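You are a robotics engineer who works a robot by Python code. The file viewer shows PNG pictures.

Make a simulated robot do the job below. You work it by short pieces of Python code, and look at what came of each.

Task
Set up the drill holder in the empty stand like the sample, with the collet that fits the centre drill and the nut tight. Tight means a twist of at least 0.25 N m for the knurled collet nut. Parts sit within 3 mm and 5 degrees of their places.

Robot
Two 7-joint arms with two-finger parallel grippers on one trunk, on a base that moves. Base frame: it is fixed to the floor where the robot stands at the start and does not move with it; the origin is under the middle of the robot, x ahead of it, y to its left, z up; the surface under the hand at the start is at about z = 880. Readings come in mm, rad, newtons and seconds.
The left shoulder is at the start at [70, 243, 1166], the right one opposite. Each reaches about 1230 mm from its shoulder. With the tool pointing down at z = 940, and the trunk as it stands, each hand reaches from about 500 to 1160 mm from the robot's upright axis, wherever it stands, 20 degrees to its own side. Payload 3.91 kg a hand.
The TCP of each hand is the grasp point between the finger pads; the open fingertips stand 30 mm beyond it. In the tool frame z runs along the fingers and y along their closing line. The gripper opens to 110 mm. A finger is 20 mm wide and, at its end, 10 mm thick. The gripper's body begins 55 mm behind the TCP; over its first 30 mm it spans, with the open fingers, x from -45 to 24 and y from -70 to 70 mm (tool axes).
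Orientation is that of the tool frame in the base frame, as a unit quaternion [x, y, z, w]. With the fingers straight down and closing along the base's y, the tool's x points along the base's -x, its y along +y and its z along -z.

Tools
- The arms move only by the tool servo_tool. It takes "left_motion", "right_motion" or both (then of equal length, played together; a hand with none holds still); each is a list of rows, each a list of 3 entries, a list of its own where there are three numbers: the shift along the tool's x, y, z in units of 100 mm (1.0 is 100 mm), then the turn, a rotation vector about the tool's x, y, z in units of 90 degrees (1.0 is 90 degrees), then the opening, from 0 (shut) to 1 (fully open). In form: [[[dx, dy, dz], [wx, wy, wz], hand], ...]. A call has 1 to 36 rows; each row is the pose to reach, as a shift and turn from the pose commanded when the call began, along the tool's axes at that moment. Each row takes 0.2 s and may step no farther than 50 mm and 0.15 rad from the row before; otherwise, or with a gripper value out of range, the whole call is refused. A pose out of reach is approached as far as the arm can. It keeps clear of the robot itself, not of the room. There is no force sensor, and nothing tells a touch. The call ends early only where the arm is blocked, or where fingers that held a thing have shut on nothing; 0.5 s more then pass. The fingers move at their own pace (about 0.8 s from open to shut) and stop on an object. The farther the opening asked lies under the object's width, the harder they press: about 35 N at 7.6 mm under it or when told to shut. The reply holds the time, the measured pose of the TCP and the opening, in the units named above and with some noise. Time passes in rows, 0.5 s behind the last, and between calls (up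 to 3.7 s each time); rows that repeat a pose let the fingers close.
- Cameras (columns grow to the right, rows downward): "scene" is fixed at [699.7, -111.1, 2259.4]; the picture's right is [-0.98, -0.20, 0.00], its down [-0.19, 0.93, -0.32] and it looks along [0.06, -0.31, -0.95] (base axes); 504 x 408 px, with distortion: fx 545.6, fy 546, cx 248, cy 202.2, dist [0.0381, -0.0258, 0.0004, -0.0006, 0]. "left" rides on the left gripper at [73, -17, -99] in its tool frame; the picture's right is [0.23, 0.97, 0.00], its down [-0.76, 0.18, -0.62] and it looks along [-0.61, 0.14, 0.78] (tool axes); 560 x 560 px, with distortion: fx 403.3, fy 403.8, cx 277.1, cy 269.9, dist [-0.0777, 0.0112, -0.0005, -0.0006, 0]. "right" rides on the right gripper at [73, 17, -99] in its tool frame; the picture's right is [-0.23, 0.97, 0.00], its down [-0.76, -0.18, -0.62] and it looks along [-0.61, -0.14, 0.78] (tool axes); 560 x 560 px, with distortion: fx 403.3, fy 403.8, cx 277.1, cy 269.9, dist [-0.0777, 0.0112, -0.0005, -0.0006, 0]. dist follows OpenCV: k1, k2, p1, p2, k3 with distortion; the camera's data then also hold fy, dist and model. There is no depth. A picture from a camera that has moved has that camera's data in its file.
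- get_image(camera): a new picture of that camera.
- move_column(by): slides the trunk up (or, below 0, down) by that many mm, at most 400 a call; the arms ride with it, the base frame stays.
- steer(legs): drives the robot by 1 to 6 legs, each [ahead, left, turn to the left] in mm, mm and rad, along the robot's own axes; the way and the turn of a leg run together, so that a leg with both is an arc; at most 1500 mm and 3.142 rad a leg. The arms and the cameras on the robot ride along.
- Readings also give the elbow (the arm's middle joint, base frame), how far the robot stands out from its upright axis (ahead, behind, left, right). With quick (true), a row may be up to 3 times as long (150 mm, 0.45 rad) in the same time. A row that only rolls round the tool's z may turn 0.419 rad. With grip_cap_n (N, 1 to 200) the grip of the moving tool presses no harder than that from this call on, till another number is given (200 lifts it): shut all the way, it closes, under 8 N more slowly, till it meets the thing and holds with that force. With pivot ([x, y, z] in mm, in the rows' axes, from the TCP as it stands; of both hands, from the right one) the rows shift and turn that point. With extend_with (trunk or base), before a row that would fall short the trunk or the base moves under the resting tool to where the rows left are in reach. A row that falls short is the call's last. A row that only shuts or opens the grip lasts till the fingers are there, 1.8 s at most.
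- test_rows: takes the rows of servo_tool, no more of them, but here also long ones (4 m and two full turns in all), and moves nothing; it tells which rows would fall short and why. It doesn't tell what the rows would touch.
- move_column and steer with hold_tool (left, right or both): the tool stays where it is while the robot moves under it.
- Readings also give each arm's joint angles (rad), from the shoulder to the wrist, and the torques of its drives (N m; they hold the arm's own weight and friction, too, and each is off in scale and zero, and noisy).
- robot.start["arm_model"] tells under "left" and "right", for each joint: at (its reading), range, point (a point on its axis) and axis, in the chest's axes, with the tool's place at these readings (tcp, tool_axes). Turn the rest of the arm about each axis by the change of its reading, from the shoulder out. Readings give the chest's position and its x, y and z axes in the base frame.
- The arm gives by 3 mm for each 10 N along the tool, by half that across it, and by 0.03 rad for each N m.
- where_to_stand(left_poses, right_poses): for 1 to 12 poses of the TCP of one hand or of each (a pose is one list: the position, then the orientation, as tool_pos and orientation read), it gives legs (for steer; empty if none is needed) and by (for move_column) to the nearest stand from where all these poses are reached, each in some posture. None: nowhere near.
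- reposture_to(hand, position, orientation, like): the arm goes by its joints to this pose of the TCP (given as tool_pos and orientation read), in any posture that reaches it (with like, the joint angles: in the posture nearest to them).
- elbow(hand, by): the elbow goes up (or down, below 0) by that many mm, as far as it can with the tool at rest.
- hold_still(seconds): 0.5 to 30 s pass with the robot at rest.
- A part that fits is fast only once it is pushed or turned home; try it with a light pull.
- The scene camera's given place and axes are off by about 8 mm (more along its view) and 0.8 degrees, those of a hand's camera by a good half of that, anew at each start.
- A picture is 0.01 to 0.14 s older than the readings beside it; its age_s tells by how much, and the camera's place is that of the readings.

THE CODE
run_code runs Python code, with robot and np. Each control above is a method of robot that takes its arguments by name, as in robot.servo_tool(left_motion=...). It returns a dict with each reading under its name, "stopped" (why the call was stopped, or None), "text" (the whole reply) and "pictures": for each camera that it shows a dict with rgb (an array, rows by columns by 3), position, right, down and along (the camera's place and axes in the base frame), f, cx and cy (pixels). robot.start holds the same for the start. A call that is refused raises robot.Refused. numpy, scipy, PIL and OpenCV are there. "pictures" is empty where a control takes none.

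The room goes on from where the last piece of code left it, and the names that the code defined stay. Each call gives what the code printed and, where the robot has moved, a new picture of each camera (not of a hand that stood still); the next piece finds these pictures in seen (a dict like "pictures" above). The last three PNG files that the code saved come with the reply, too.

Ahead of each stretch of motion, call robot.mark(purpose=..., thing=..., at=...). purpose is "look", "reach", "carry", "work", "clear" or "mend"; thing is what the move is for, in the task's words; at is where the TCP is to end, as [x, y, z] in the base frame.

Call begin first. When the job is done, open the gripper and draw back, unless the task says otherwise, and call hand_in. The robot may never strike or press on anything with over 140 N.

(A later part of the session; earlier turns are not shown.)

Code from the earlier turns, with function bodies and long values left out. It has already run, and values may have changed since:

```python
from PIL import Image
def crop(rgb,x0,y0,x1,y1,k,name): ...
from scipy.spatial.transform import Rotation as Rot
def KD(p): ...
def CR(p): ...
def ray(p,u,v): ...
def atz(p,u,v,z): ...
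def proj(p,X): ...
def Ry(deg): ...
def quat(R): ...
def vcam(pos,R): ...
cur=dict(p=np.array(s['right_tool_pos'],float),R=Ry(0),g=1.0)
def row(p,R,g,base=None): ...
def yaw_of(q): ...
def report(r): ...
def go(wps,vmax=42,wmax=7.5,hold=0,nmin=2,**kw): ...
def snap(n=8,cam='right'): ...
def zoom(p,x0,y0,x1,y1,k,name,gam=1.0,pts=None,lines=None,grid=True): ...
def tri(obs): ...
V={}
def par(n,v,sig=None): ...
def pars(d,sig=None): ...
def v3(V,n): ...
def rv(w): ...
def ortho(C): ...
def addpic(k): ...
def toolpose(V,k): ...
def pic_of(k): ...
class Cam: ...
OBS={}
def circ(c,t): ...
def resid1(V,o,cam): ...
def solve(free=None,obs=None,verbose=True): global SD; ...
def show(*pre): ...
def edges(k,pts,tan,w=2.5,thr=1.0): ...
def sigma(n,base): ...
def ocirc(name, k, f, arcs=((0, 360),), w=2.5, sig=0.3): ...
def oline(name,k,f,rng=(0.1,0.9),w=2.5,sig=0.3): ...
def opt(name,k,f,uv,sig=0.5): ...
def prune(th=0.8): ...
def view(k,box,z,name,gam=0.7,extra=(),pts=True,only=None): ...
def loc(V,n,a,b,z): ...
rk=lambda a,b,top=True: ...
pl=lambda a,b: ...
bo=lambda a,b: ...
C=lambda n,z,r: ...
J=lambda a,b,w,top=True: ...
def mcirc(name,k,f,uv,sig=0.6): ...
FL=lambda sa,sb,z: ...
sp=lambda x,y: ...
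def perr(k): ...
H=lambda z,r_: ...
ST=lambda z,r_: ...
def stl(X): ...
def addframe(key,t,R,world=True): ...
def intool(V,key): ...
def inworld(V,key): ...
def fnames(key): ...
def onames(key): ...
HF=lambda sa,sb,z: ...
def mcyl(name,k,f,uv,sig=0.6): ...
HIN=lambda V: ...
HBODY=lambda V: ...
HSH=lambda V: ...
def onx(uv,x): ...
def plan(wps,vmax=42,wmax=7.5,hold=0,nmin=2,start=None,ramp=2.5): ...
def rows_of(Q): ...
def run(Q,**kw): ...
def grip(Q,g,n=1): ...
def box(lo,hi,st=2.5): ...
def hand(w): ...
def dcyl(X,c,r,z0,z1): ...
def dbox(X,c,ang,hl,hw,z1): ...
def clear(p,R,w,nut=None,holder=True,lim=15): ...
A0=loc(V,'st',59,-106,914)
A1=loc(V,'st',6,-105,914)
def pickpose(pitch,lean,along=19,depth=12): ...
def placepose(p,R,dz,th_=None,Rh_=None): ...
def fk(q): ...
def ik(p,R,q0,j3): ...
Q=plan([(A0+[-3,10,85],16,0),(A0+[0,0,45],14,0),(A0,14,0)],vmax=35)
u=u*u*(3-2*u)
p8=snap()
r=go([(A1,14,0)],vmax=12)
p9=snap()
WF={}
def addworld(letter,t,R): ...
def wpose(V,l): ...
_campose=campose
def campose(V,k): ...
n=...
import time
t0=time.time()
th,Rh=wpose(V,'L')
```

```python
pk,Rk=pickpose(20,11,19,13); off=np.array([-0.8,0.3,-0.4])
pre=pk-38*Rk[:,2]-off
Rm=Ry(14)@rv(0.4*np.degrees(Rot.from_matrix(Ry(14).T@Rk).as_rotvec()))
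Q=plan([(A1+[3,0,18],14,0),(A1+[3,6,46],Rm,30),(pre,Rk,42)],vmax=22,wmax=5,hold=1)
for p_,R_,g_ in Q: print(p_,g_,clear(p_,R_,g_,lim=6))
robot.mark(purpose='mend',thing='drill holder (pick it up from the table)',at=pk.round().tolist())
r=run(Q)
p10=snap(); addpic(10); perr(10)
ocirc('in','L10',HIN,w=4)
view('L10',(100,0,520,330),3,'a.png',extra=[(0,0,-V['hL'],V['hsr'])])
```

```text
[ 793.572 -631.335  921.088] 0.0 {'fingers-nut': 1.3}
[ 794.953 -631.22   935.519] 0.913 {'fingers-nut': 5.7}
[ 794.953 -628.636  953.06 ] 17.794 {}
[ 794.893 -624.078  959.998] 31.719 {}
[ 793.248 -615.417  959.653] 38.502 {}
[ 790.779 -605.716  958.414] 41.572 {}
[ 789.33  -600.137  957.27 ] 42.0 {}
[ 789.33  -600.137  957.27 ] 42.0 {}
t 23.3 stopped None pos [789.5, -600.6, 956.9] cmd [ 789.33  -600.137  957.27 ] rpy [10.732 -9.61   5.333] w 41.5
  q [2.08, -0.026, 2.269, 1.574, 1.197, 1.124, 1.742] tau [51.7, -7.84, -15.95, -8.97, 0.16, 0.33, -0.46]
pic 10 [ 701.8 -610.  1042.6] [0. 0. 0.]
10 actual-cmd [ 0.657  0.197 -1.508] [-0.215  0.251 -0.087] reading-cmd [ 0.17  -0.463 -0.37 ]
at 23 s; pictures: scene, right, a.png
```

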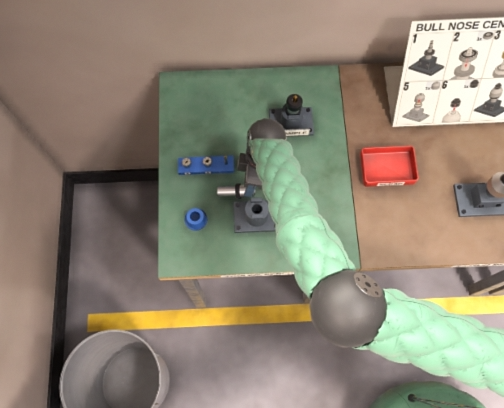

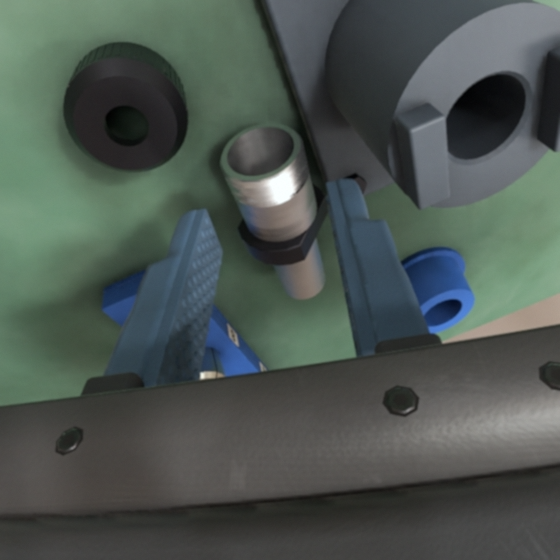

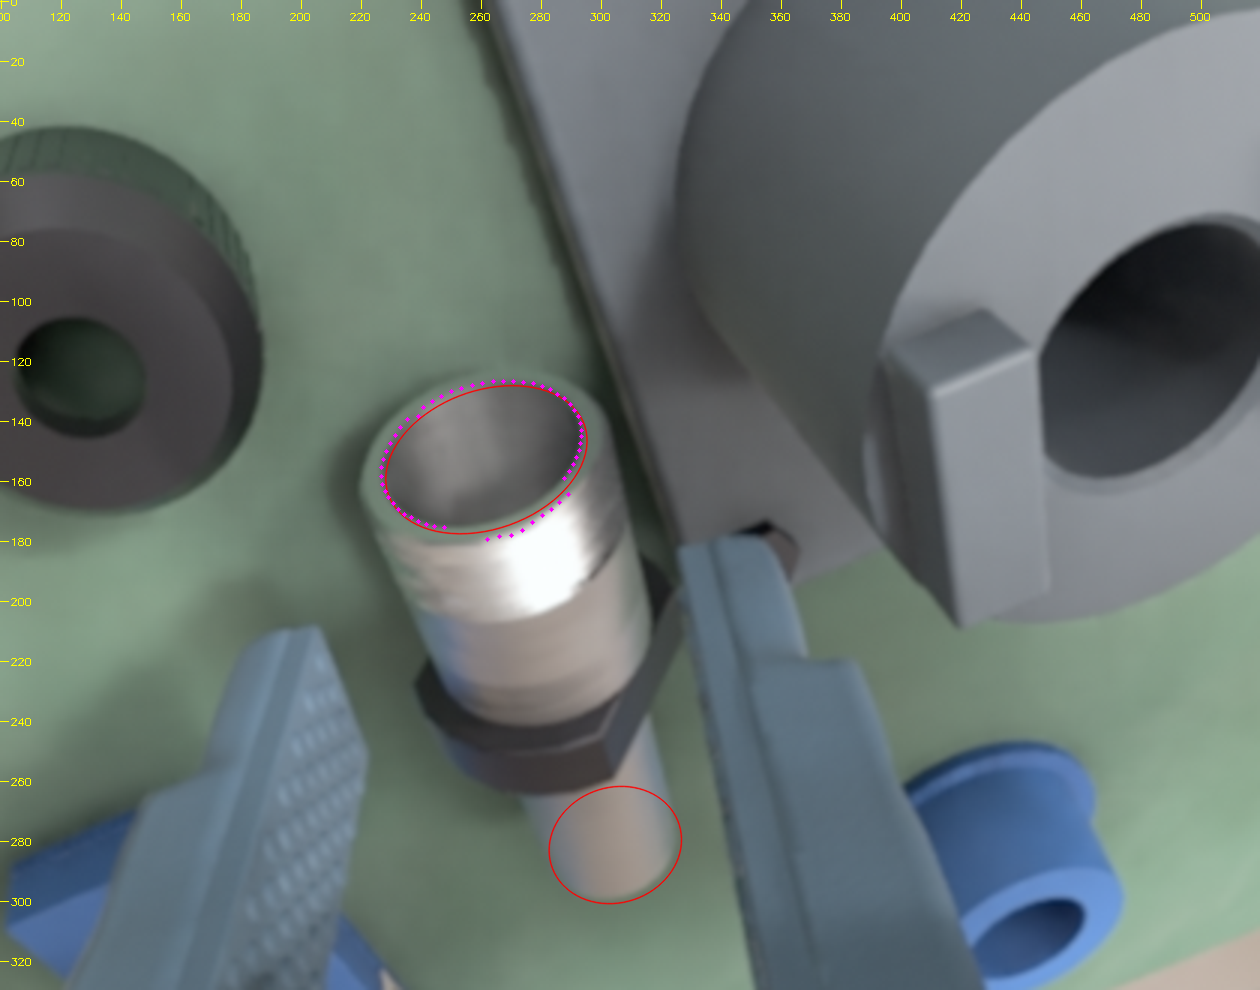

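```python
o=OBS['in@L10']; o[3]=o[3][~((o[3][:,1]>160)&(o[3][:,0]>255))]
solve(fnames('p10'),['in@L10'],False)
ocirc('n3top',10,C('n3','ntz','ntr'),[(-80,80)],w=2.5);ocirc('n3bot',10,C('n3','tz','ntR'),[(-50,50)],w=2.5)
ocirc('sttop',10,C('st','stz','stR'),[(-70,5)],w=3);ocirc('stbore',10,C('st','stz1','str'),[(120,220)],w=3)
solve(fnames('p10'),onames('L10')+onames(10)); off=perr(10)
view(10,(380,0,560,220),5,'a.png')
robot.mark(purpose='mend',thing='drill holder (grip its body)',at=pk.round().tolist())
Q=plan([(pk-off,Rk,42)],vmax=16)
r=run(grip(Q,0,3))
p11=snap(); addpic(11); perr(11)
view('L11',(100,60,480,380),3,'b.png',extra=[(0,0,-V['hL'],V['hsr']),HIN(V)])
```

```text
cost 6.999739392844629
{'in@L10': 0.32, 'n3top@10': 0.36, 'n3bot@10': 0.12, 'sttop@10': 0.17, 'stbore@10': 0.08}
10 actual-cmd [ 0.924  0.658 -0.796] [-0.227  0.182 -0.058] reading-cmd [ 0.17  -0.463 -0.37 ]
t 25.3 stopped None pos [791.6, -592.8, 922.2] cmd [ 793.3   -592.677  920.917] rpy [10.732 -9.61   5.333] w 32.1
  q [2.009, -0.052, 2.244, 1.573, 1.285, 1.138, 1.709] tau [54.3, -6.78, -15.93, -8.67, 0.26, 0.42, -0.56]
pic 11 [ 704.8 -601.8 1007.3] [0. 0. 0.]
11 actual-cmd [-0.294  0.659 -0.467] [-0.294  0.25  -0.189] reading-cmd [-1.7   -0.123  1.283]
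at 25 s; pictures: scene, right, a.png, b.png
```

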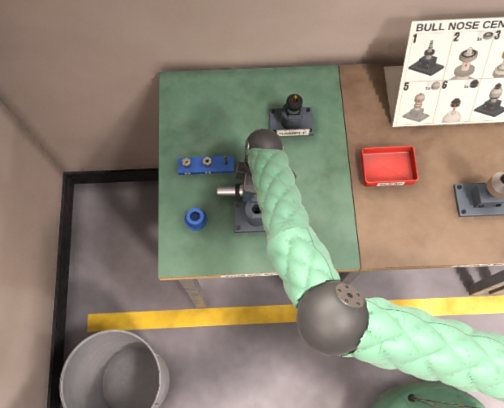

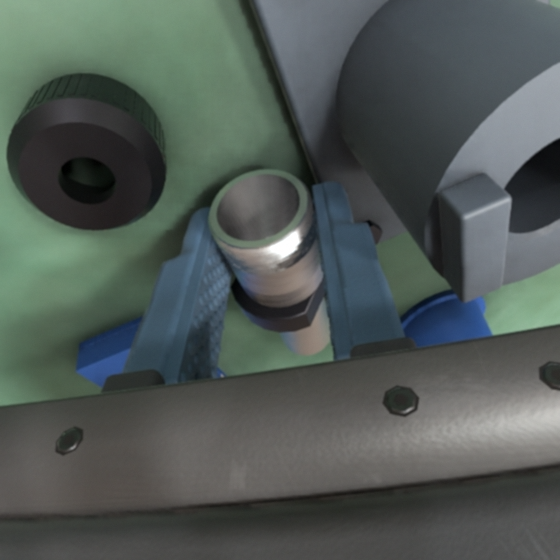

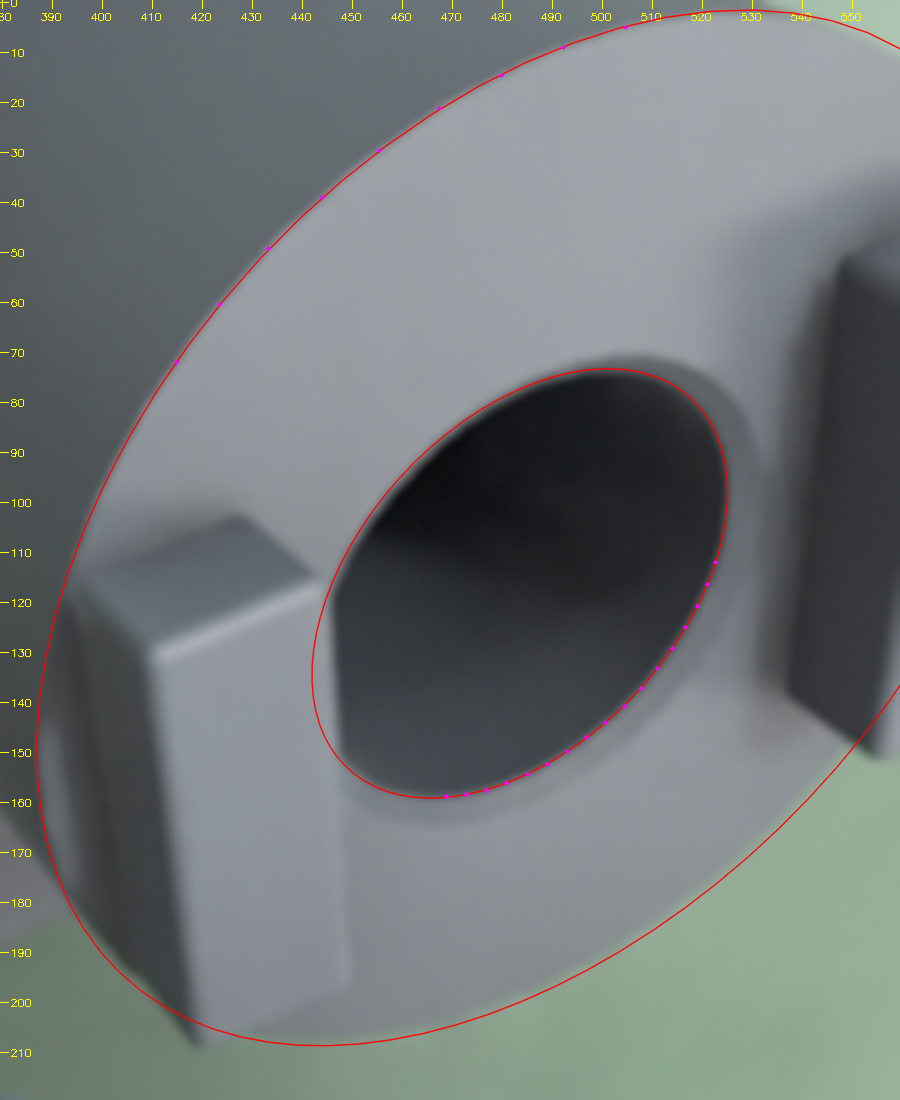

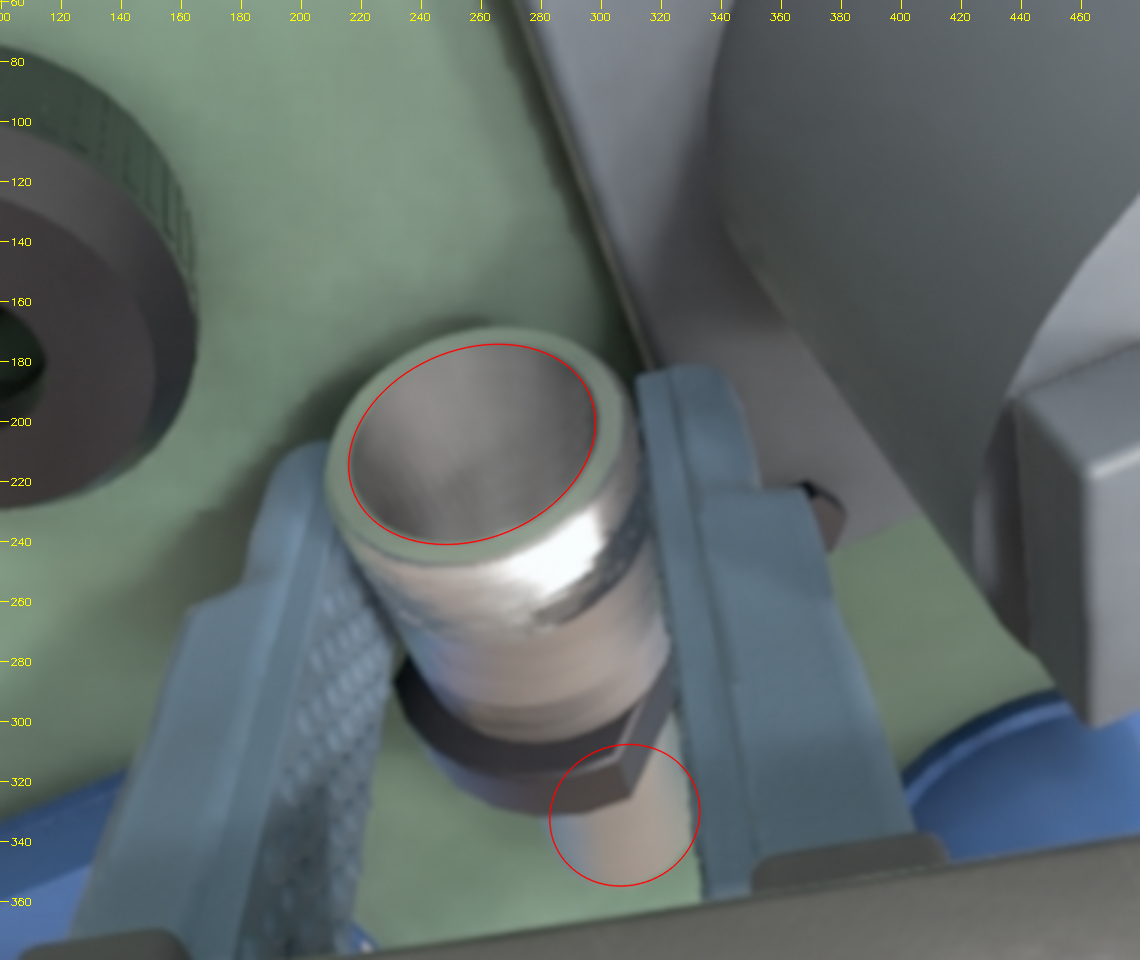

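```python
robot.mark(purpose='mend',thing='drill holder (lift it)',at=(cur['p']+[2,-5,25]).round().tolist())
r=go([(cur['p']+[2,-5,25],Rk,0)],vmax=8)
p12=snap(); addpic(12); perr(12)
a=zoom(p11,190,150,350,370,4,None,0.7);b=zoom(p12,190,150,350,370,4,None,0.7); Image.fromarray(np.hstack([a,b])).save('a.png')
```

```text
t 26.7 stopped None pos [794.0, -597.4, 946.0] cmd [ 795.3   -597.677  945.917] rpy [10.852 -9.501  5.333] w 32.1
  q [2.028, -0.056, 2.222, 1.564, 1.262, 1.169, 1.728] tau [56.9, -8.25, -18.56, -9.69, 0.6, 0.5, -0.51]
pic 12 [ 708.1 -608.  1033.3] [0. 0. 0.]
12 actual-cmd [ 0.743 -0.154  0.31 ] [-0.078  0.419 -0.15 ] reading-cmd [-1.3    0.277  0.083]
at 27 s; pictures: scene, right, a.png
```

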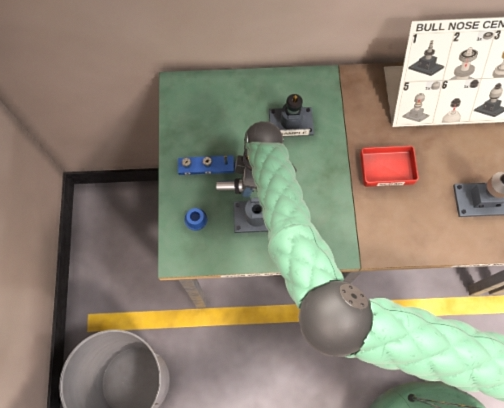

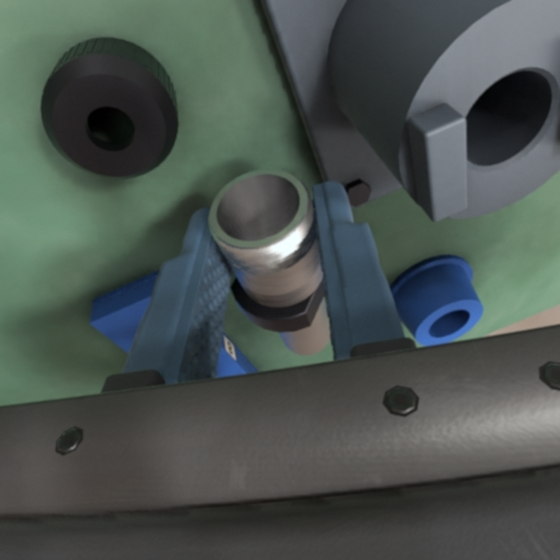

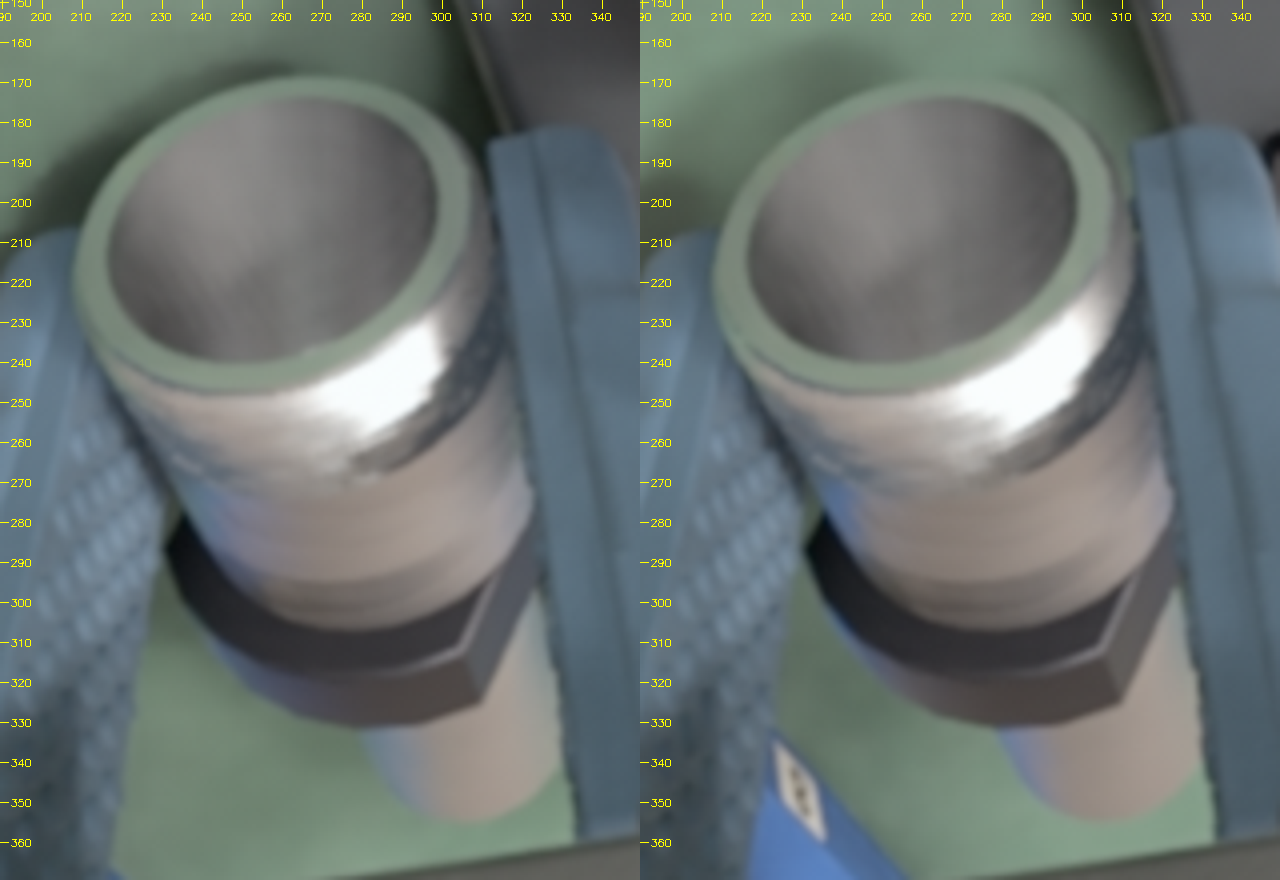

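```python
t11,R11=toolpose(V,11)
addframe('H12',R11.T@(th-t11),R11.T@Rh,world=False)
END=lambda V:(0,0,-V['hL'],V['hsr']); ROOT=lambda V:(0,0,V['hfz']-V['hz'],V['hR'])
ocirc('in','H12',HIN,w=2);ocirc('end','H12',END,[(-60,60)],w=2.5);ocirc('root','H12',ROOT,[(-60,30)],w=2.5)
opt('f1','H12',HF(1,-1,'hfz'),(305.7,312));opt('f2','H12',HF(1,-1,'hfz0'),(309.7,325.7));opt('f5','H12',HF(-1,-1,'hfz'),(230.7,287),0.7)
solve(fnames('H12'),onames('H12'),False);prune(1.0);solve(fnames('H12'),onames('H12'));show('H12')
ti,Ri=intool(V,'H12'); print(ti,Ri)
def holdpose(dz,ti,Ri):
    Rg=rv([0,0,V['sta']+90]); tg=np.array([V['stx'],V['sty'],V['stz']+47.4+dz]); R=Rg@Ri.T
    return tg-R@ti,R
pa,Ra=holdpose(66,ti,Ri); print(pa,Ra)
def slerp(Ra_,Rb_,u): return Ra_@rv(u*np.degrees(Rot.from_matrix(Ra_.T@Rb_).as_rotvec()))
p0_=cur['p']
Q=plan([(p0_+[2,-2,40],slerp(Rk,Ra,0.06),0),([795,-575,1035],slerp(Rk,Ra,0.4),0),([780,-535,1054],slerp(Rk,Ra,0.85),0),(pa,Ra,0)],vmax=20,wmax=5.5,hold=1,ramp=3)
tt=np.linspace(0,6.28,30); HP=np.vstack([circ((0,0,z,12.6),tt) for z in np.arange(-97.4,-47,5)]+[circ((0,0,z,21),tt) for z in (-47,-37)]+[circ((0,0,z,16),tt) for z in (-20,0)])
for p_,R_,g_ in Q:
    X=(HP@Ri.T+ti)@R_.T+p_
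    print(p_,clear(p_,R_,32,holder=False,lim=20),round(dcyl(X,[V['stx'],V['sty']],30.3,800,957.5).min(),1),round(dcyl(X,[869,-658],4,800,944).min(),1))
print(robot.test_rows(right_motion=rows_of(Q+[(*holdpose(0,ti,Ri),0)]))['text'])
view('H12',(190,150,350,370),5,'a.png')
```

```text
cost 9.009137616857371
{'in@H12': 0.27, 'end@H12': 0.35, 'root@H12': 0.23, 'f1@H12': 0.38, 'f2@H12': 0.56, 'f5@H12': 0.94}
H12tx=-0.03(0.17)  H12rx=-0.32(0.10)  H12ty=0.24(0.08)  H12ry=0.36(0.10)  H12tz=0.33(0.26)  H12rz=0.16(0.36)
[16.643  0.029 10.908] [[-0.169  0.291  0.942]
 [ 0.869  0.495  0.003]
 [-0.465  0.819 -0.336]]
[ 770.976 -520.049 1050.194] [[-0.241 -0.691 -0.682]
 [-0.235  0.723 -0.65 ]
 [ 0.942  0.003 -0.336]]
[ 795.691 -598.285  952.36 ] {'fingers-col': 13.7} 24.0 56.9
[ 796.467 -599.139  965.273] {'fingers-col': 16.6} 25.2 56.1
[ 797.294 -599.674  984.694] {'fingers-col': 17.5} 28.8 57.2
[ 797.166 -597.787 1000.328] {} 36.1 62.4
[ 796.868 -593.853 1010.926] {} 35.5 68.6
[ 796.481 -589.149 1019.161] {} 35.5 74.7
[ 796.024 -584.118 1025.851] {} 35.1 80.4
[ 795.498 -579.039 1031.324] {} 34.2 85.8
[ 794.882 -574.19  1035.679] {} 34.2 90.7
[ 793.911 -569.371 1039.528] {} 34.4 95.7
[ 792.505 -564.381 1043.138] {} 29.0 101.0
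[ 790.727 -559.238 1046.404] {} 22.6 106.6
[ 788.644 -553.963 1049.219] {} 15.1 112.5
[ 786.321 -548.577 1051.479] {} 7.4 118.7
[ 783.821 -543.1   1053.076] {} 5.6 125.1
[ 781.212 -537.553 1053.905] {} 6.6 131.6
[ 778.408 -531.917 1053.781] {} 7.3 138.1
[ 774.883 -526.054 1052.415] {} 7.4 145.2
[ 772.293 -522.06  1051.001] {} 7.3 150.1
[ 770.976 -520.049 1050.194] {} 7.3 152.5
[ 770.976 -520.049 1050.194] {} 7.3 152.5
every row is in reach
at 27 s; pictures: scene, a.png
```

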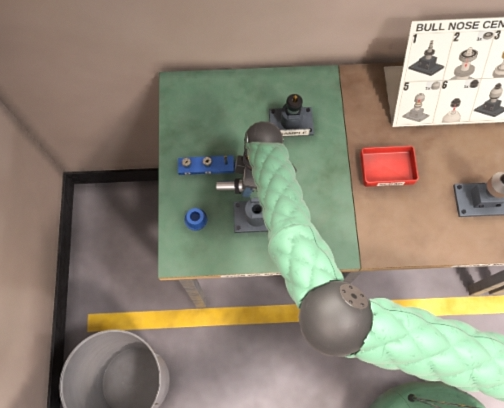

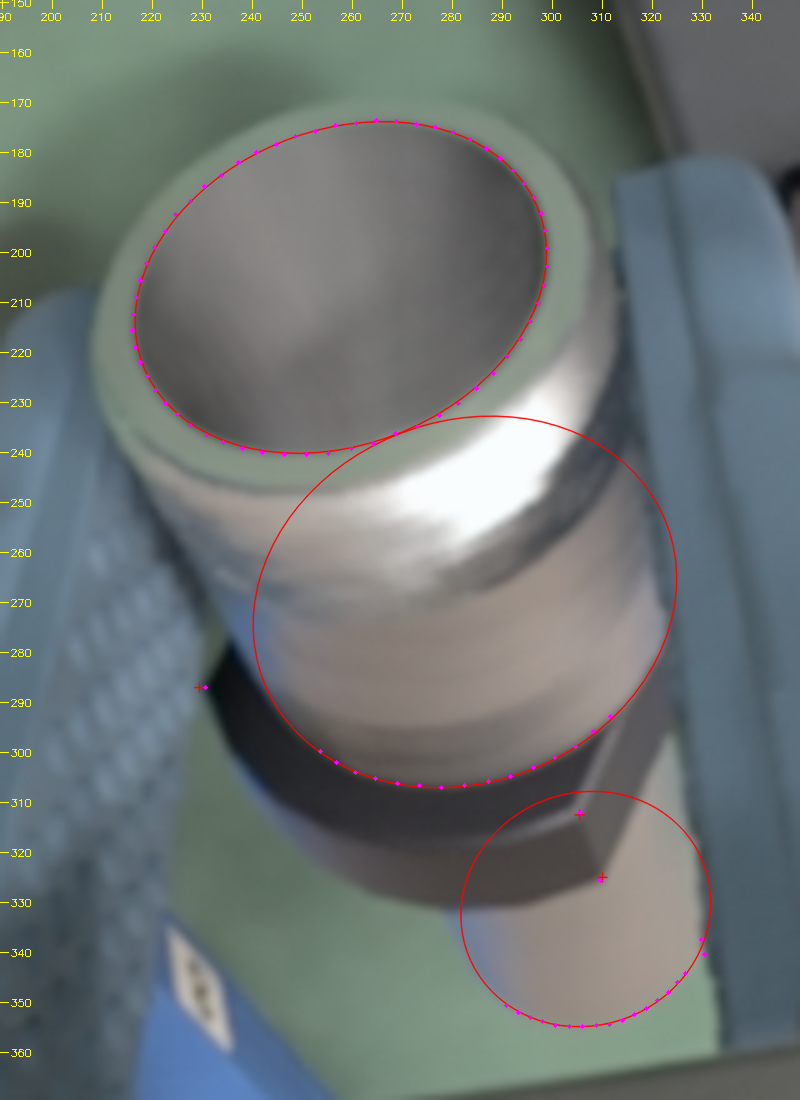

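```python
robot.mark(purpose='carry',thing='drill holder',at=holdpose(0,ti,Ri)[0].round().tolist())
Q=plan([(p0_+[2,-2,42],slerp(Rk,Ra,0.06),0),([795,-575,1045],slerp(Rk,Ra,0.4),0),([780,-535,1064],slerp(Rk,Ra,0.85),0),(pa,Ra,0)],vmax=22,wmax=5.5,hold=1,ramp=3)
r=run(Q)
p13=snap(); addpic(13); perr(13); print(r['right_elbow'])
def jaws():
    return [[J(a,b,w,t)(V) for a,w in [(-1,'ji'),(1,'ji'),(1,'jo'),(-1,'jo'),(-1,'ji')]] for b in (1,-1) for t in (1,)]
view(13,(190,150,420,390),5,'a.png',extra=[ST(V['stz1'],V['str']),ST(V['stz'],V['stR'])]+jaws())
```

```text
t 34.0 stopped None pos [771.2, -519.8, 1049.6] cmd [ 770.976 -520.049 1050.194] rpy [ 1.025 70.217 44.505] w 32.1
  q [1.086, -0.344, 0.852, 1.431, 0.899, 1.723, 1.19] tau [57.42, -2.04, -19.24, 10.28, -1.52, -0.53, -0.6]
pic 13 [ 810.4 -459.8 1152.2] [0. 0. 0.]
13 actual-cmd [ 1.411  0.783 -0.16 ] [-0.007 -0.113 -0.059] reading-cmd [ 0.224  0.249 -0.594]
[540.5, -87.7, 944.5]
at 34 s; pictures: scene, right, a.png
```

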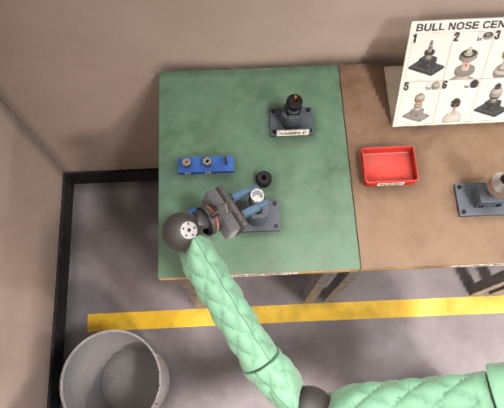

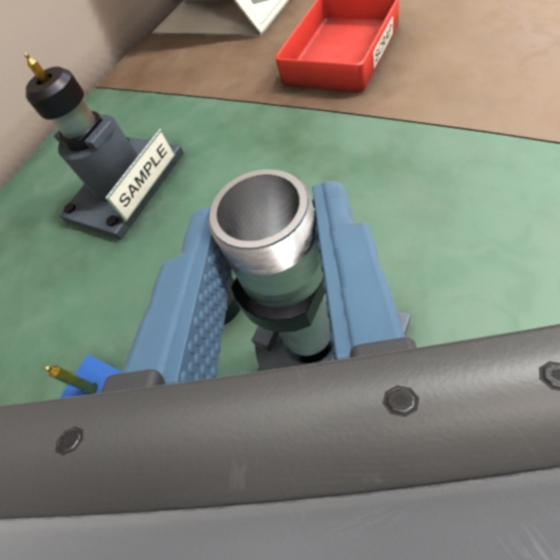

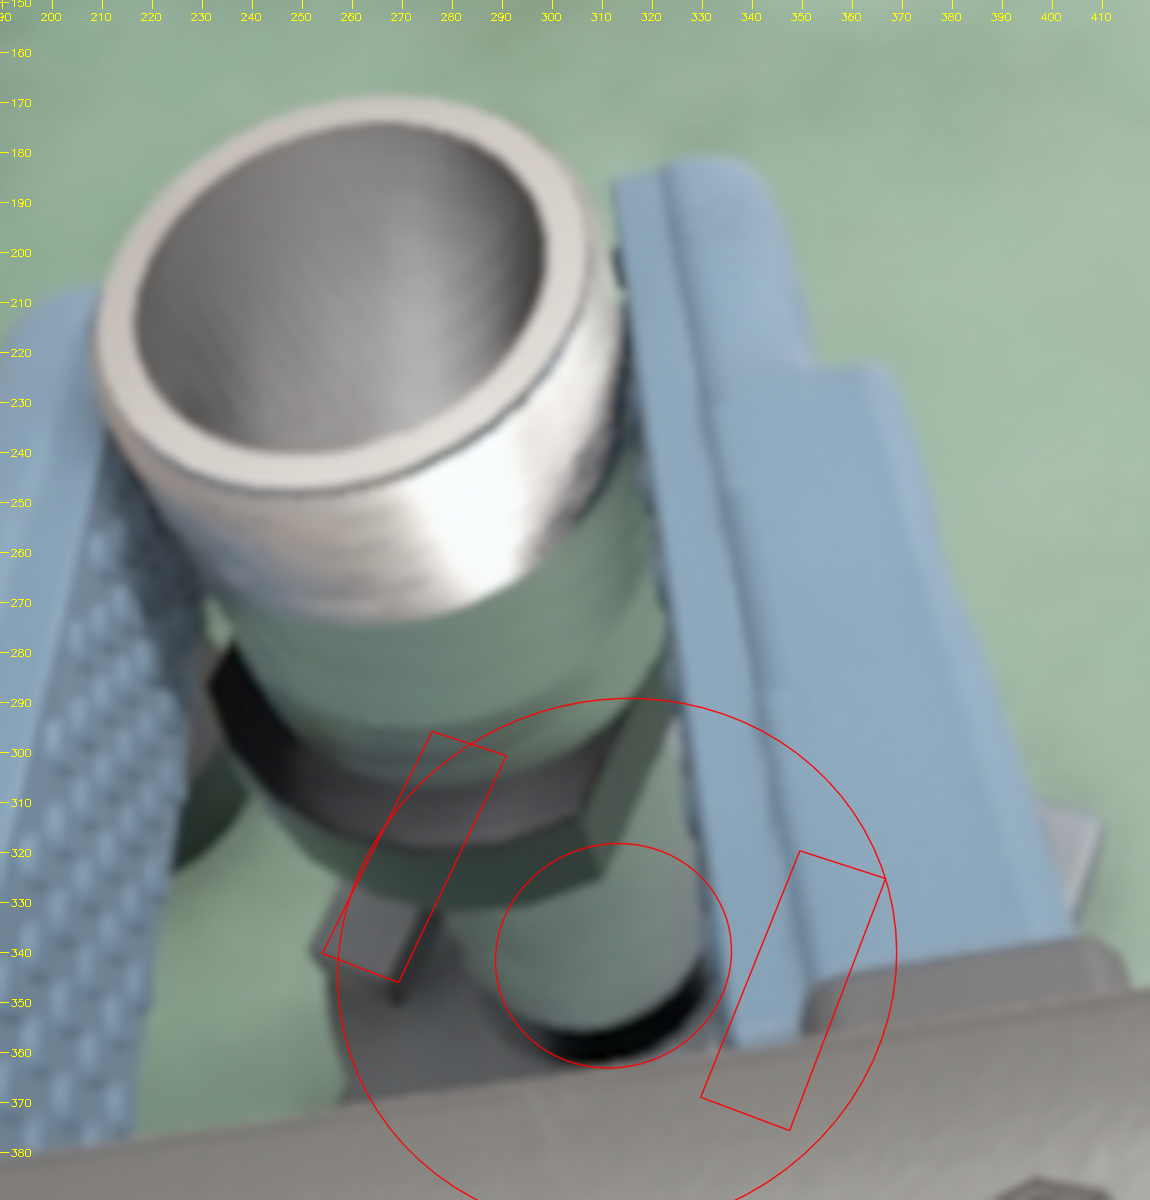

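```python
zoom(p13,240,315,345,378,11,'a.png',0.5)
zoom(p13,15,40,195,250,5,'b.png',0.7)
a=zoom(p13,35,345,135,405,8,None,0.7);b=zoom(p13,380,295,430,355,8,None,0.7); Image.fromarray(np.hstack([a,b])).save('c.png')
c=Cam(V,13); print(c.proj(v3(V,'dt')),c.proj(rk(-1,-1)(V)),c.proj(pl(-1,1)(V)))
```

```text
[[ 50.058 367.218]] [[ 89.872 353.65 ]] [[412.101 312.49 ]]
at 34 s; pictures: a.png, b.png, c.png
```

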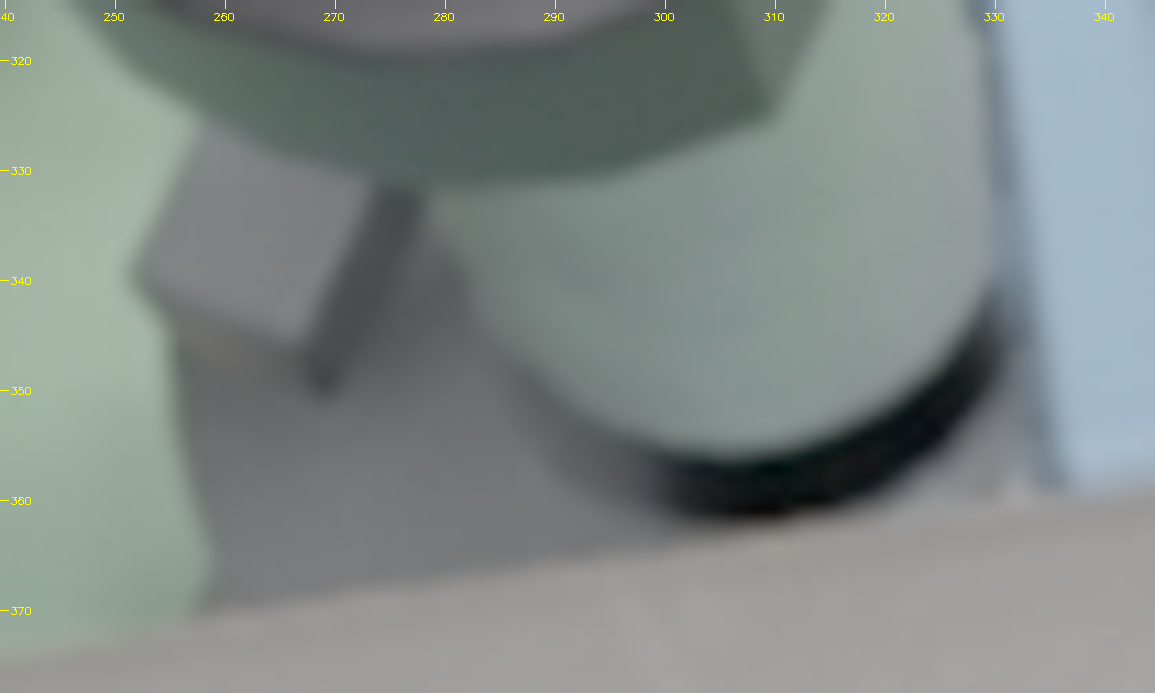

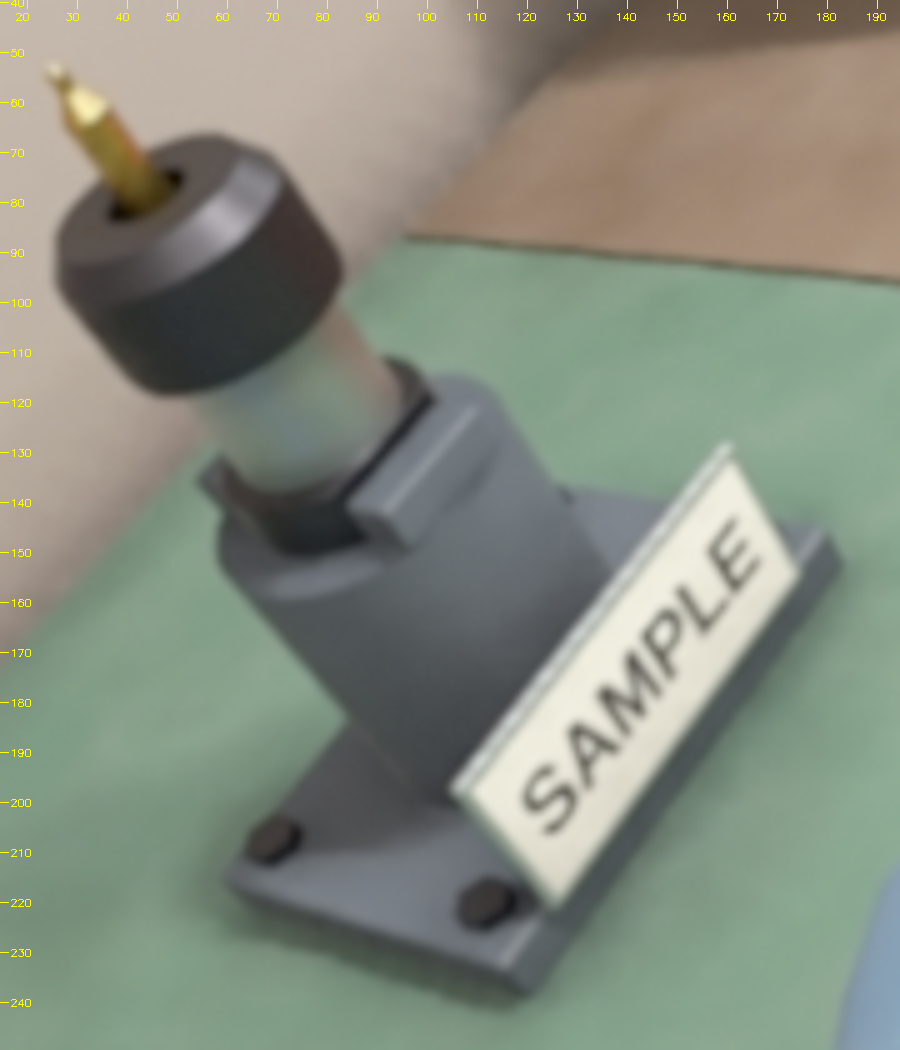

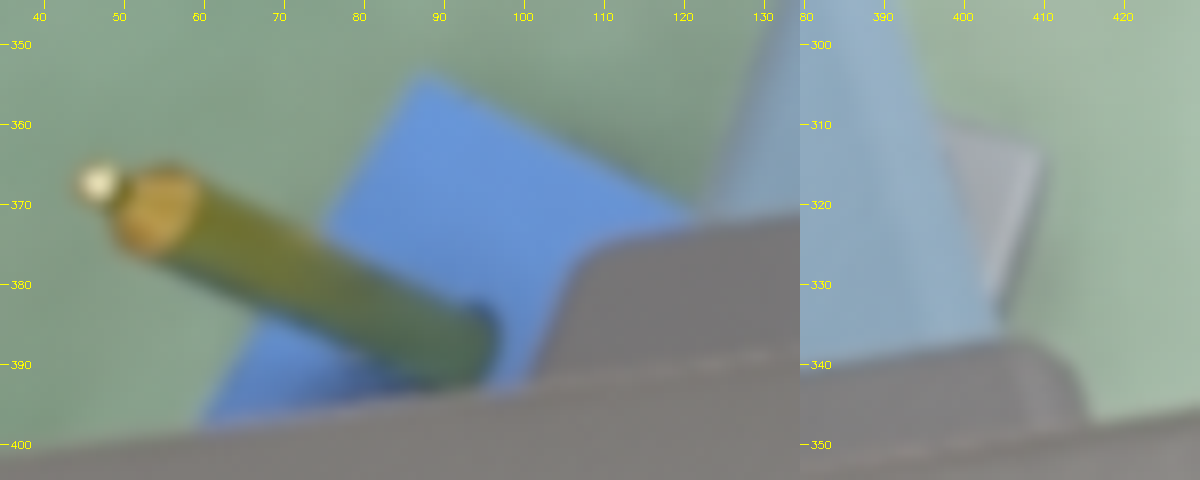

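```python
opt('j8',13,J(1,-1,'jo'),(251.2,339.5),0.7);opt('j7',13,J(1,-1,'ji'),(267,345.8),0.6);opt('j7b',13,J(1,-1,'ji',0),(269.3,351.5),0.7)
opt('tip',13,lambda V:v3(V,'dt'),(46.7,367.3));opt('rkB',13,rk(-1,-1),(87.5,353));opt('plFR',13,pl(-1,1),(410.3,312.5),0.8)
mcirc('stbore',13,C('st','stz1','str'),[(309,361.8),(320,359.3),(327,353.5),(330.5,347.5),(293,358),(286.5,350)],0.7)
DR=lambda V:([V['dbx'],V['dby'],V['rkz']],v3(V,'dt'),V['dr'])
mcyl('drill',13,DR,[(62,367.2),(78,375.3),(90,381.3),(58,379),(70,384.3),(82,389.8)])
# sample
pars(dict(smx=720,smy=-819,sma=14,smnz=1003,smnb=980,smtz=1030,smfz=959))
sb_=lambda a,b:(lambda V:loc(V,'sm',a*V['stbl'],b*V['stbw'],V['stbz']))
opt('sbBL',13,sb_(1,-1),(69,206.3),0.7);opt('sbFL',13,sb_(1,1),(111.3,219.3),0.7);opt('sbFR',1,sb_(-1,1),(241.5,151.8));opt('sbBR',1,sb_(-1,-1),(180.7,190.5))
opt('stip',13,lambda V:[V['smx'],V['smy'],V['smtz']],(25.7,53.7),0.7);opt('stip',1,lambda V:[V['smx'],V['smy'],V['smtz']],(230,333.5))
mcirc('snh',13,C('sm','smnz','nth'),[(36,82),(50.8,74.3),(45,81.3)]);mcirc('snh',1,C('sm','smnz','nth'),[(222.3,308),(232,300.2),(243.5,309)])
mcirc('snt',13,C('sm','smnz','ntr'),[(57,66.2),(45,87.5),(30,92.5)]);mcirc('snt',1,C('sm','smnz','ntr'),[(231,288.7),(238,326.5)])
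mcirc('snb',13,C('sm','smnb','ntR'),[(50,118.7),(68,111.5),(83.3,94)]);mcirc('snb',1,C('sm','smnb','ntR'),[(233,260.8),(215,265),(259,270)])
mcirc('sroot',13,C('sm','smfz','hR'),[(70,138.8),(81,135)]);mcirc('sroot',1,C('sm','smfz','hR'),[(238,244.3)])
mcirc('sst',13,C('sm','stz','stR'),[(72,159.5),(104,114.3)]);mcirc('sst',1,C('sm','stz','stR'),[(200.3,250),(236,219.3)],0.8)
addframe('H13',ti,Ri,world=False)
ocirc('in','H13',HIN,w=2);ocirc('end','H13',END,[(-30,60)],w=2.5);ocirc('root','H13',ROOT,[(-60,30)],w=2.5)
opt('f1','H13',HF(1,-1,'hfz'),(305.7,312));opt('f2','H13',HF(1,-1,'hfz0'),(310,325.6));opt('f5','H13',HF(-1,-1,'hfz'),(230.7,287),0.7)
for n in fnames('p11')+fnames('p12')+fnames('p5'): V.pop(n,None)
solve(verbose=False); show('m','f','go','tz','st','j','sm','h','H13','p13','d')
print({n:resid1(V,OBS[n],Cam(V,13)).round(1) for n in onames(13)})
perr(13); t,R=inworld(V,'H13'); print('top',t-[V['stx'],V['sty'],V['stz']],'end',t-V['hL']*R[:,2]-[V['stx'],V['sty'],V['stz']],Rot.from_matrix(R).as_euler('xyz',degrees=True))
view(13,(15,40,195,250),5,'a.png')
```

```text
mtx=0.40(0.37)  mrx=0.17(0.06)  mty=3.06(0.22)  mry=0.24(0.08)  mtz=2.75(0.65)  mrz=0.17(0.07)  fs=1.00(0.00)  fw=9.75(0.09)  fz=29.44(0.63)  tz=879.65(0.74)  dtx=869.37(0.55)  dty=-659.31(0.43)  dtz=943.37(0.77)  stx=759.64(0.36)  sty=-531.20(0.29)  sta=14.06(0.12)  stl=59.52(0.22)  stw=41.18(0.18)  stpz=890.18(0.76)  stbl=49.16(0.15)  stbw=31.09(0.11)  stbz=894.39(0.68)  stz=949.14(0.63)  str=12.86(0.08)  stR=30.24(0.09)  jz=957.46(0.67)  ji=16.89(0.13)  jo=26.20(0.16)  jl=13.93(0.12)  stR0=29.86(0.16)  hx=915.77(0.55)  hy=-492.26(0.38)  hz=981.07(0.72)  hri=12.82(0.05)  hro=15.25(0.10)  hfz=944.56(0.74)  hfz0=933.48(0.75)  hfr=20.99(0.08)  hfw=15.74(0.08)  ha=158.92(0.37)  stz1=947.55(0.63)  hbz=954.41(1.22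)  hbr=8.77(0.33)  hsr=12.71(0.09)  hL=97.66(0.38)  hR=16.19(0.06)  go=1.12(0.18)  dbx=869.41(0.59)  dby=-658.92(0.43)  dr=3.88(0.06)  p13tx=-1.03(0.49)  p13rx=-0.14(0.09)  p13ty=1.42(0.46)  p13ry=0.01(0.10)  p13tz=-0.07(0.53)  p13rz=-0.03(0.09)  smx=719.30(0.55)  smy=-820.19(0.60)  sma=13.42(0.33)  smnz=1003.43(0.66)  smnb=986.35(0.71)  smtz=1030.36(0.71)  smfz=961.02(0.76)  H13tx=-0.38(0.36)  H13rx=-0.22(0.17)  H13ty=-0.09(0.15)  H13ry=-0.08(0.15)  H13tz=0.35(0.68)  H13rz=0.28(0.40)
{'j8@13': array([-0.5,  0.3]), 'j7@13': array([-1.1, -0.1]), 'j7b@13': array([ 0.3, -0.4]), 'tip@13': array([ 0.7, -0.1]), 'rkB@13': array([0.5, 0.5]), 'plFR@13': array([-0.5, -0.2]), 'stbore@13': array([ 0.8,  0.1,  0.1,  0.2, -0.4, -0.6]), 'drill@13': array([-0. , -0.2, -0.4, -0.1, -0.2, -0. ]), 'sbBL@13': array([-0.3,  1.4]), 'sbFL@13': array([-0.5,  1.5]), 'stip@13': array([0.8, 3.5]), 'snh@13': array([-7.8, -6.7, -2.8]), 'snt@13': array([-7.3,  9.2, -0.9]), 'snb@13': array([1.7, 1.6, 0.4]), 'sroot@13': array([0.6, 1.1]), 'sst@13': array([ 1.1, -0.7])}
13 actual-cmd [ 0.38   2.205 -0.229] [-0.152 -0.106 -0.09 ] reading-cmd [ 0.224  0.249 -0.594]
top [  0.122   2.232 112.366] end [ 0.634  2.204 14.703] [ -0.288   0.09  104.243]
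at 34 s; pictures: a.png
```

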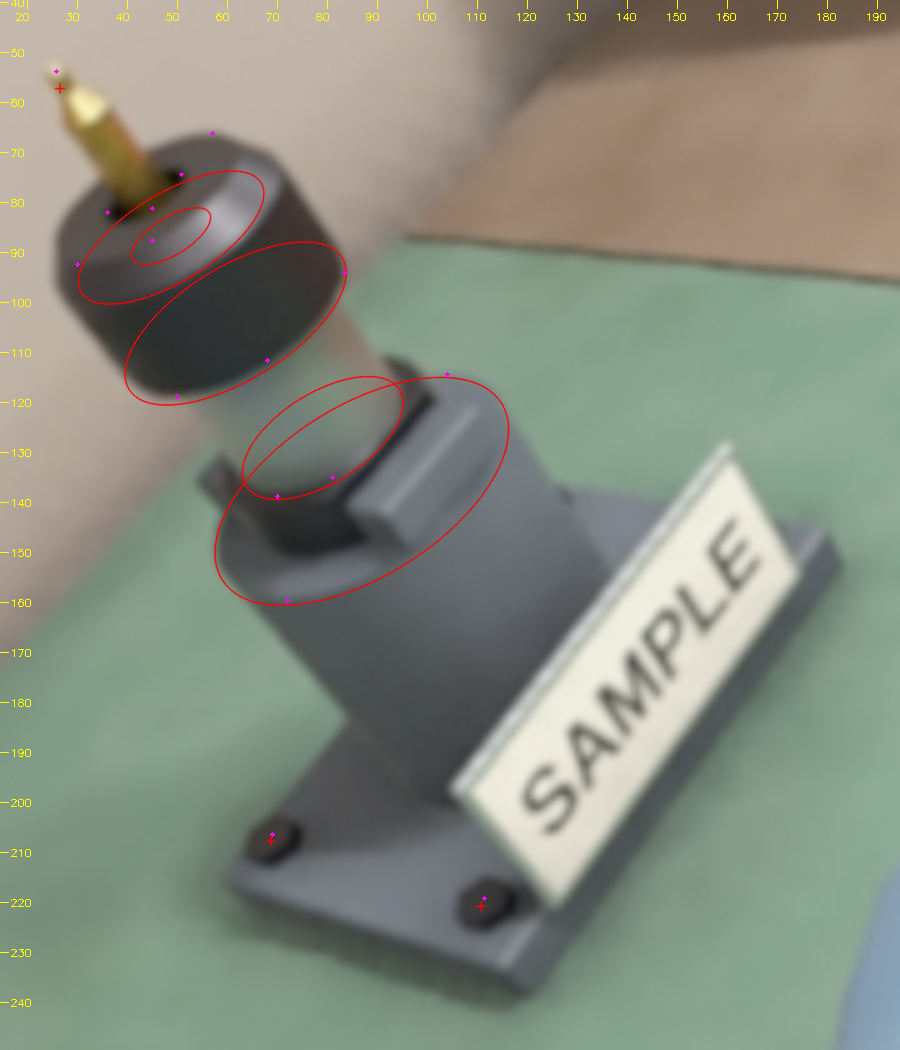

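```python
V['smnz']=1011;V['smtz']=1033
solve(verbose=False); show('m','f','go','tz','st','j','sm','h','H13','p13','d')
print({n:resid1(V,OBS[n],Cam(V,13)).round(1) for n in onames(13)})
perr(13); t,R=inworld(V,'H13'); print('top',t-[V['stx'],V['sty'],V['stz']],'end',t-V['hL']*R[:,2]-[V['stx'],V['sty'],V['stz']],Rot.from_matrix(R).as_euler('xyz',degrees=True))
view(13,(15,40,195,250),4,'a.png');view(1,(160,120,330,345),4,'b.png')
S3=snap(8,'scene'); cS=Cam(V,'S'); zoom(S3,235,165,285,235,14,'c.png',lines=[cS.proj(circ((t[0],t[1],t[2],14),np.linspace(0,6.3,40))),cS.proj(circ((V['n3x'],V['n3y'],V['ntz'],7.2),np.linspace(0,6.3,40)))])
```

```text
mtx=0.25(0.37)  mrx=0.16(0.06)  mty=2.94(0.22)  mry=0.26(0.08)  mtz=2.82(0.65)  mrz=0.12(0.07)  fs=1.00(0.00)  fw=9.73(0.09)  fz=29.32(0.63)  tz=879.66(0.73)  dtx=869.26(0.54)  dty=-658.96(0.43)  dtz=943.15(0.77)  stx=759.73(0.36)  sty=-531.20(0.29)  sta=14.07(0.12)  stl=59.37(0.22)  stw=41.09(0.18)  stpz=890.23(0.76)  stbl=49.01(0.15)  stbw=31.03(0.11)  stbz=894.45(0.68)  stz=948.92(0.63)  str=12.83(0.08)  stR=30.16(0.09)  jz=957.33(0.67)  ji=16.88(0.13)  jo=26.16(0.16)  jl=13.91(0.12)  stR0=29.81(0.16)  hx=915.51(0.55)  hy=-492.26(0.38)  hz=980.88(0.72)  hri=12.79(0.05)  hro=15.22(0.10)  hfz=944.46(0.74)  hfz0=933.41(0.74)  hfr=20.94(0.08)  hfw=15.70(0.08)  ha=158.95(0.37)  stz1=947.43(0.63)  hbz=954.28(1.22)  hbr=8.75(0.32)  hsr=12.67(0.09)  hL=97.43(0.38)  hR=16.15(0.06)  go=1.03(0.18)  dbx=869.22(0.59)  dby=-658.52(0.43)  dr=3.87(0.06)  p13tx=-0.80(0.49)  p13rx=-0.00(0.09)  p13ty=0.94(0.45)  p13ry=0.05(0.09)  p13tz=-0.44(0.53)  p13rz=-0.03(0.09)  smx=718.97(0.54)  smy=-820.24(0.60)  sma=14.26(0.33)  smnz=1009.46(0.67)  smnb=986.29(0.71)  smtz=1031.18(0.71)  smfz=960.46(0.76)  H13tx=-0.40(0.36)  H13rx=-0.18(0.17)  H13ty=-0.10(0.15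)  H13ry=-0.12(0.15)  H13tz=0.22(0.68)  H13rz=0.29(0.40)
{'j8@13': array([-0.4,  0.3]), 'j7@13': array([-0.9, -0.2]), 'j7b@13': array([ 0.5, -0.4]), 'tip@13': array([ 0.3, -0.2]), 'rkB@13': array([-0. ,  0.3]), 'plFR@13': array([-0.6, -0.1]), 'stbore@13': array([ 0.8,  0.2,  0.2,  0.4, -0.5, -0.8]), 'drill@13': array([ 0. , -0.2, -0.4, -0.1, -0.2, -0. ]), 'sbBL@13': array([-0.7,  0.6]), 'sbFL@13': array([-0.2,  0. ]), 'stip@13': array([-0.3,  0.6]), 'snh@13': array([0.4, 0.5, 0.6]), 'snt@13': array([ 0.5,  0.4, -0.3]), 'snb@13': array([-0. ,  0.1, -0.1]), 'sroot@13': array([-0.4,  0.3]), 'sst@13': array([-0.2,  0.4])}
13 actual-cmd [ 0.608  1.728 -0.6  ] [-0.009 -0.06  -0.09 ] reading-cmd [ 0.224  0.249 -0.594]
top [  0.376   1.806 112.218] end [ 0.729  2.064 14.793] [ -0.239  -0.096 104.249]
at 34 s; pictures: a.png, b.png, c.png
```

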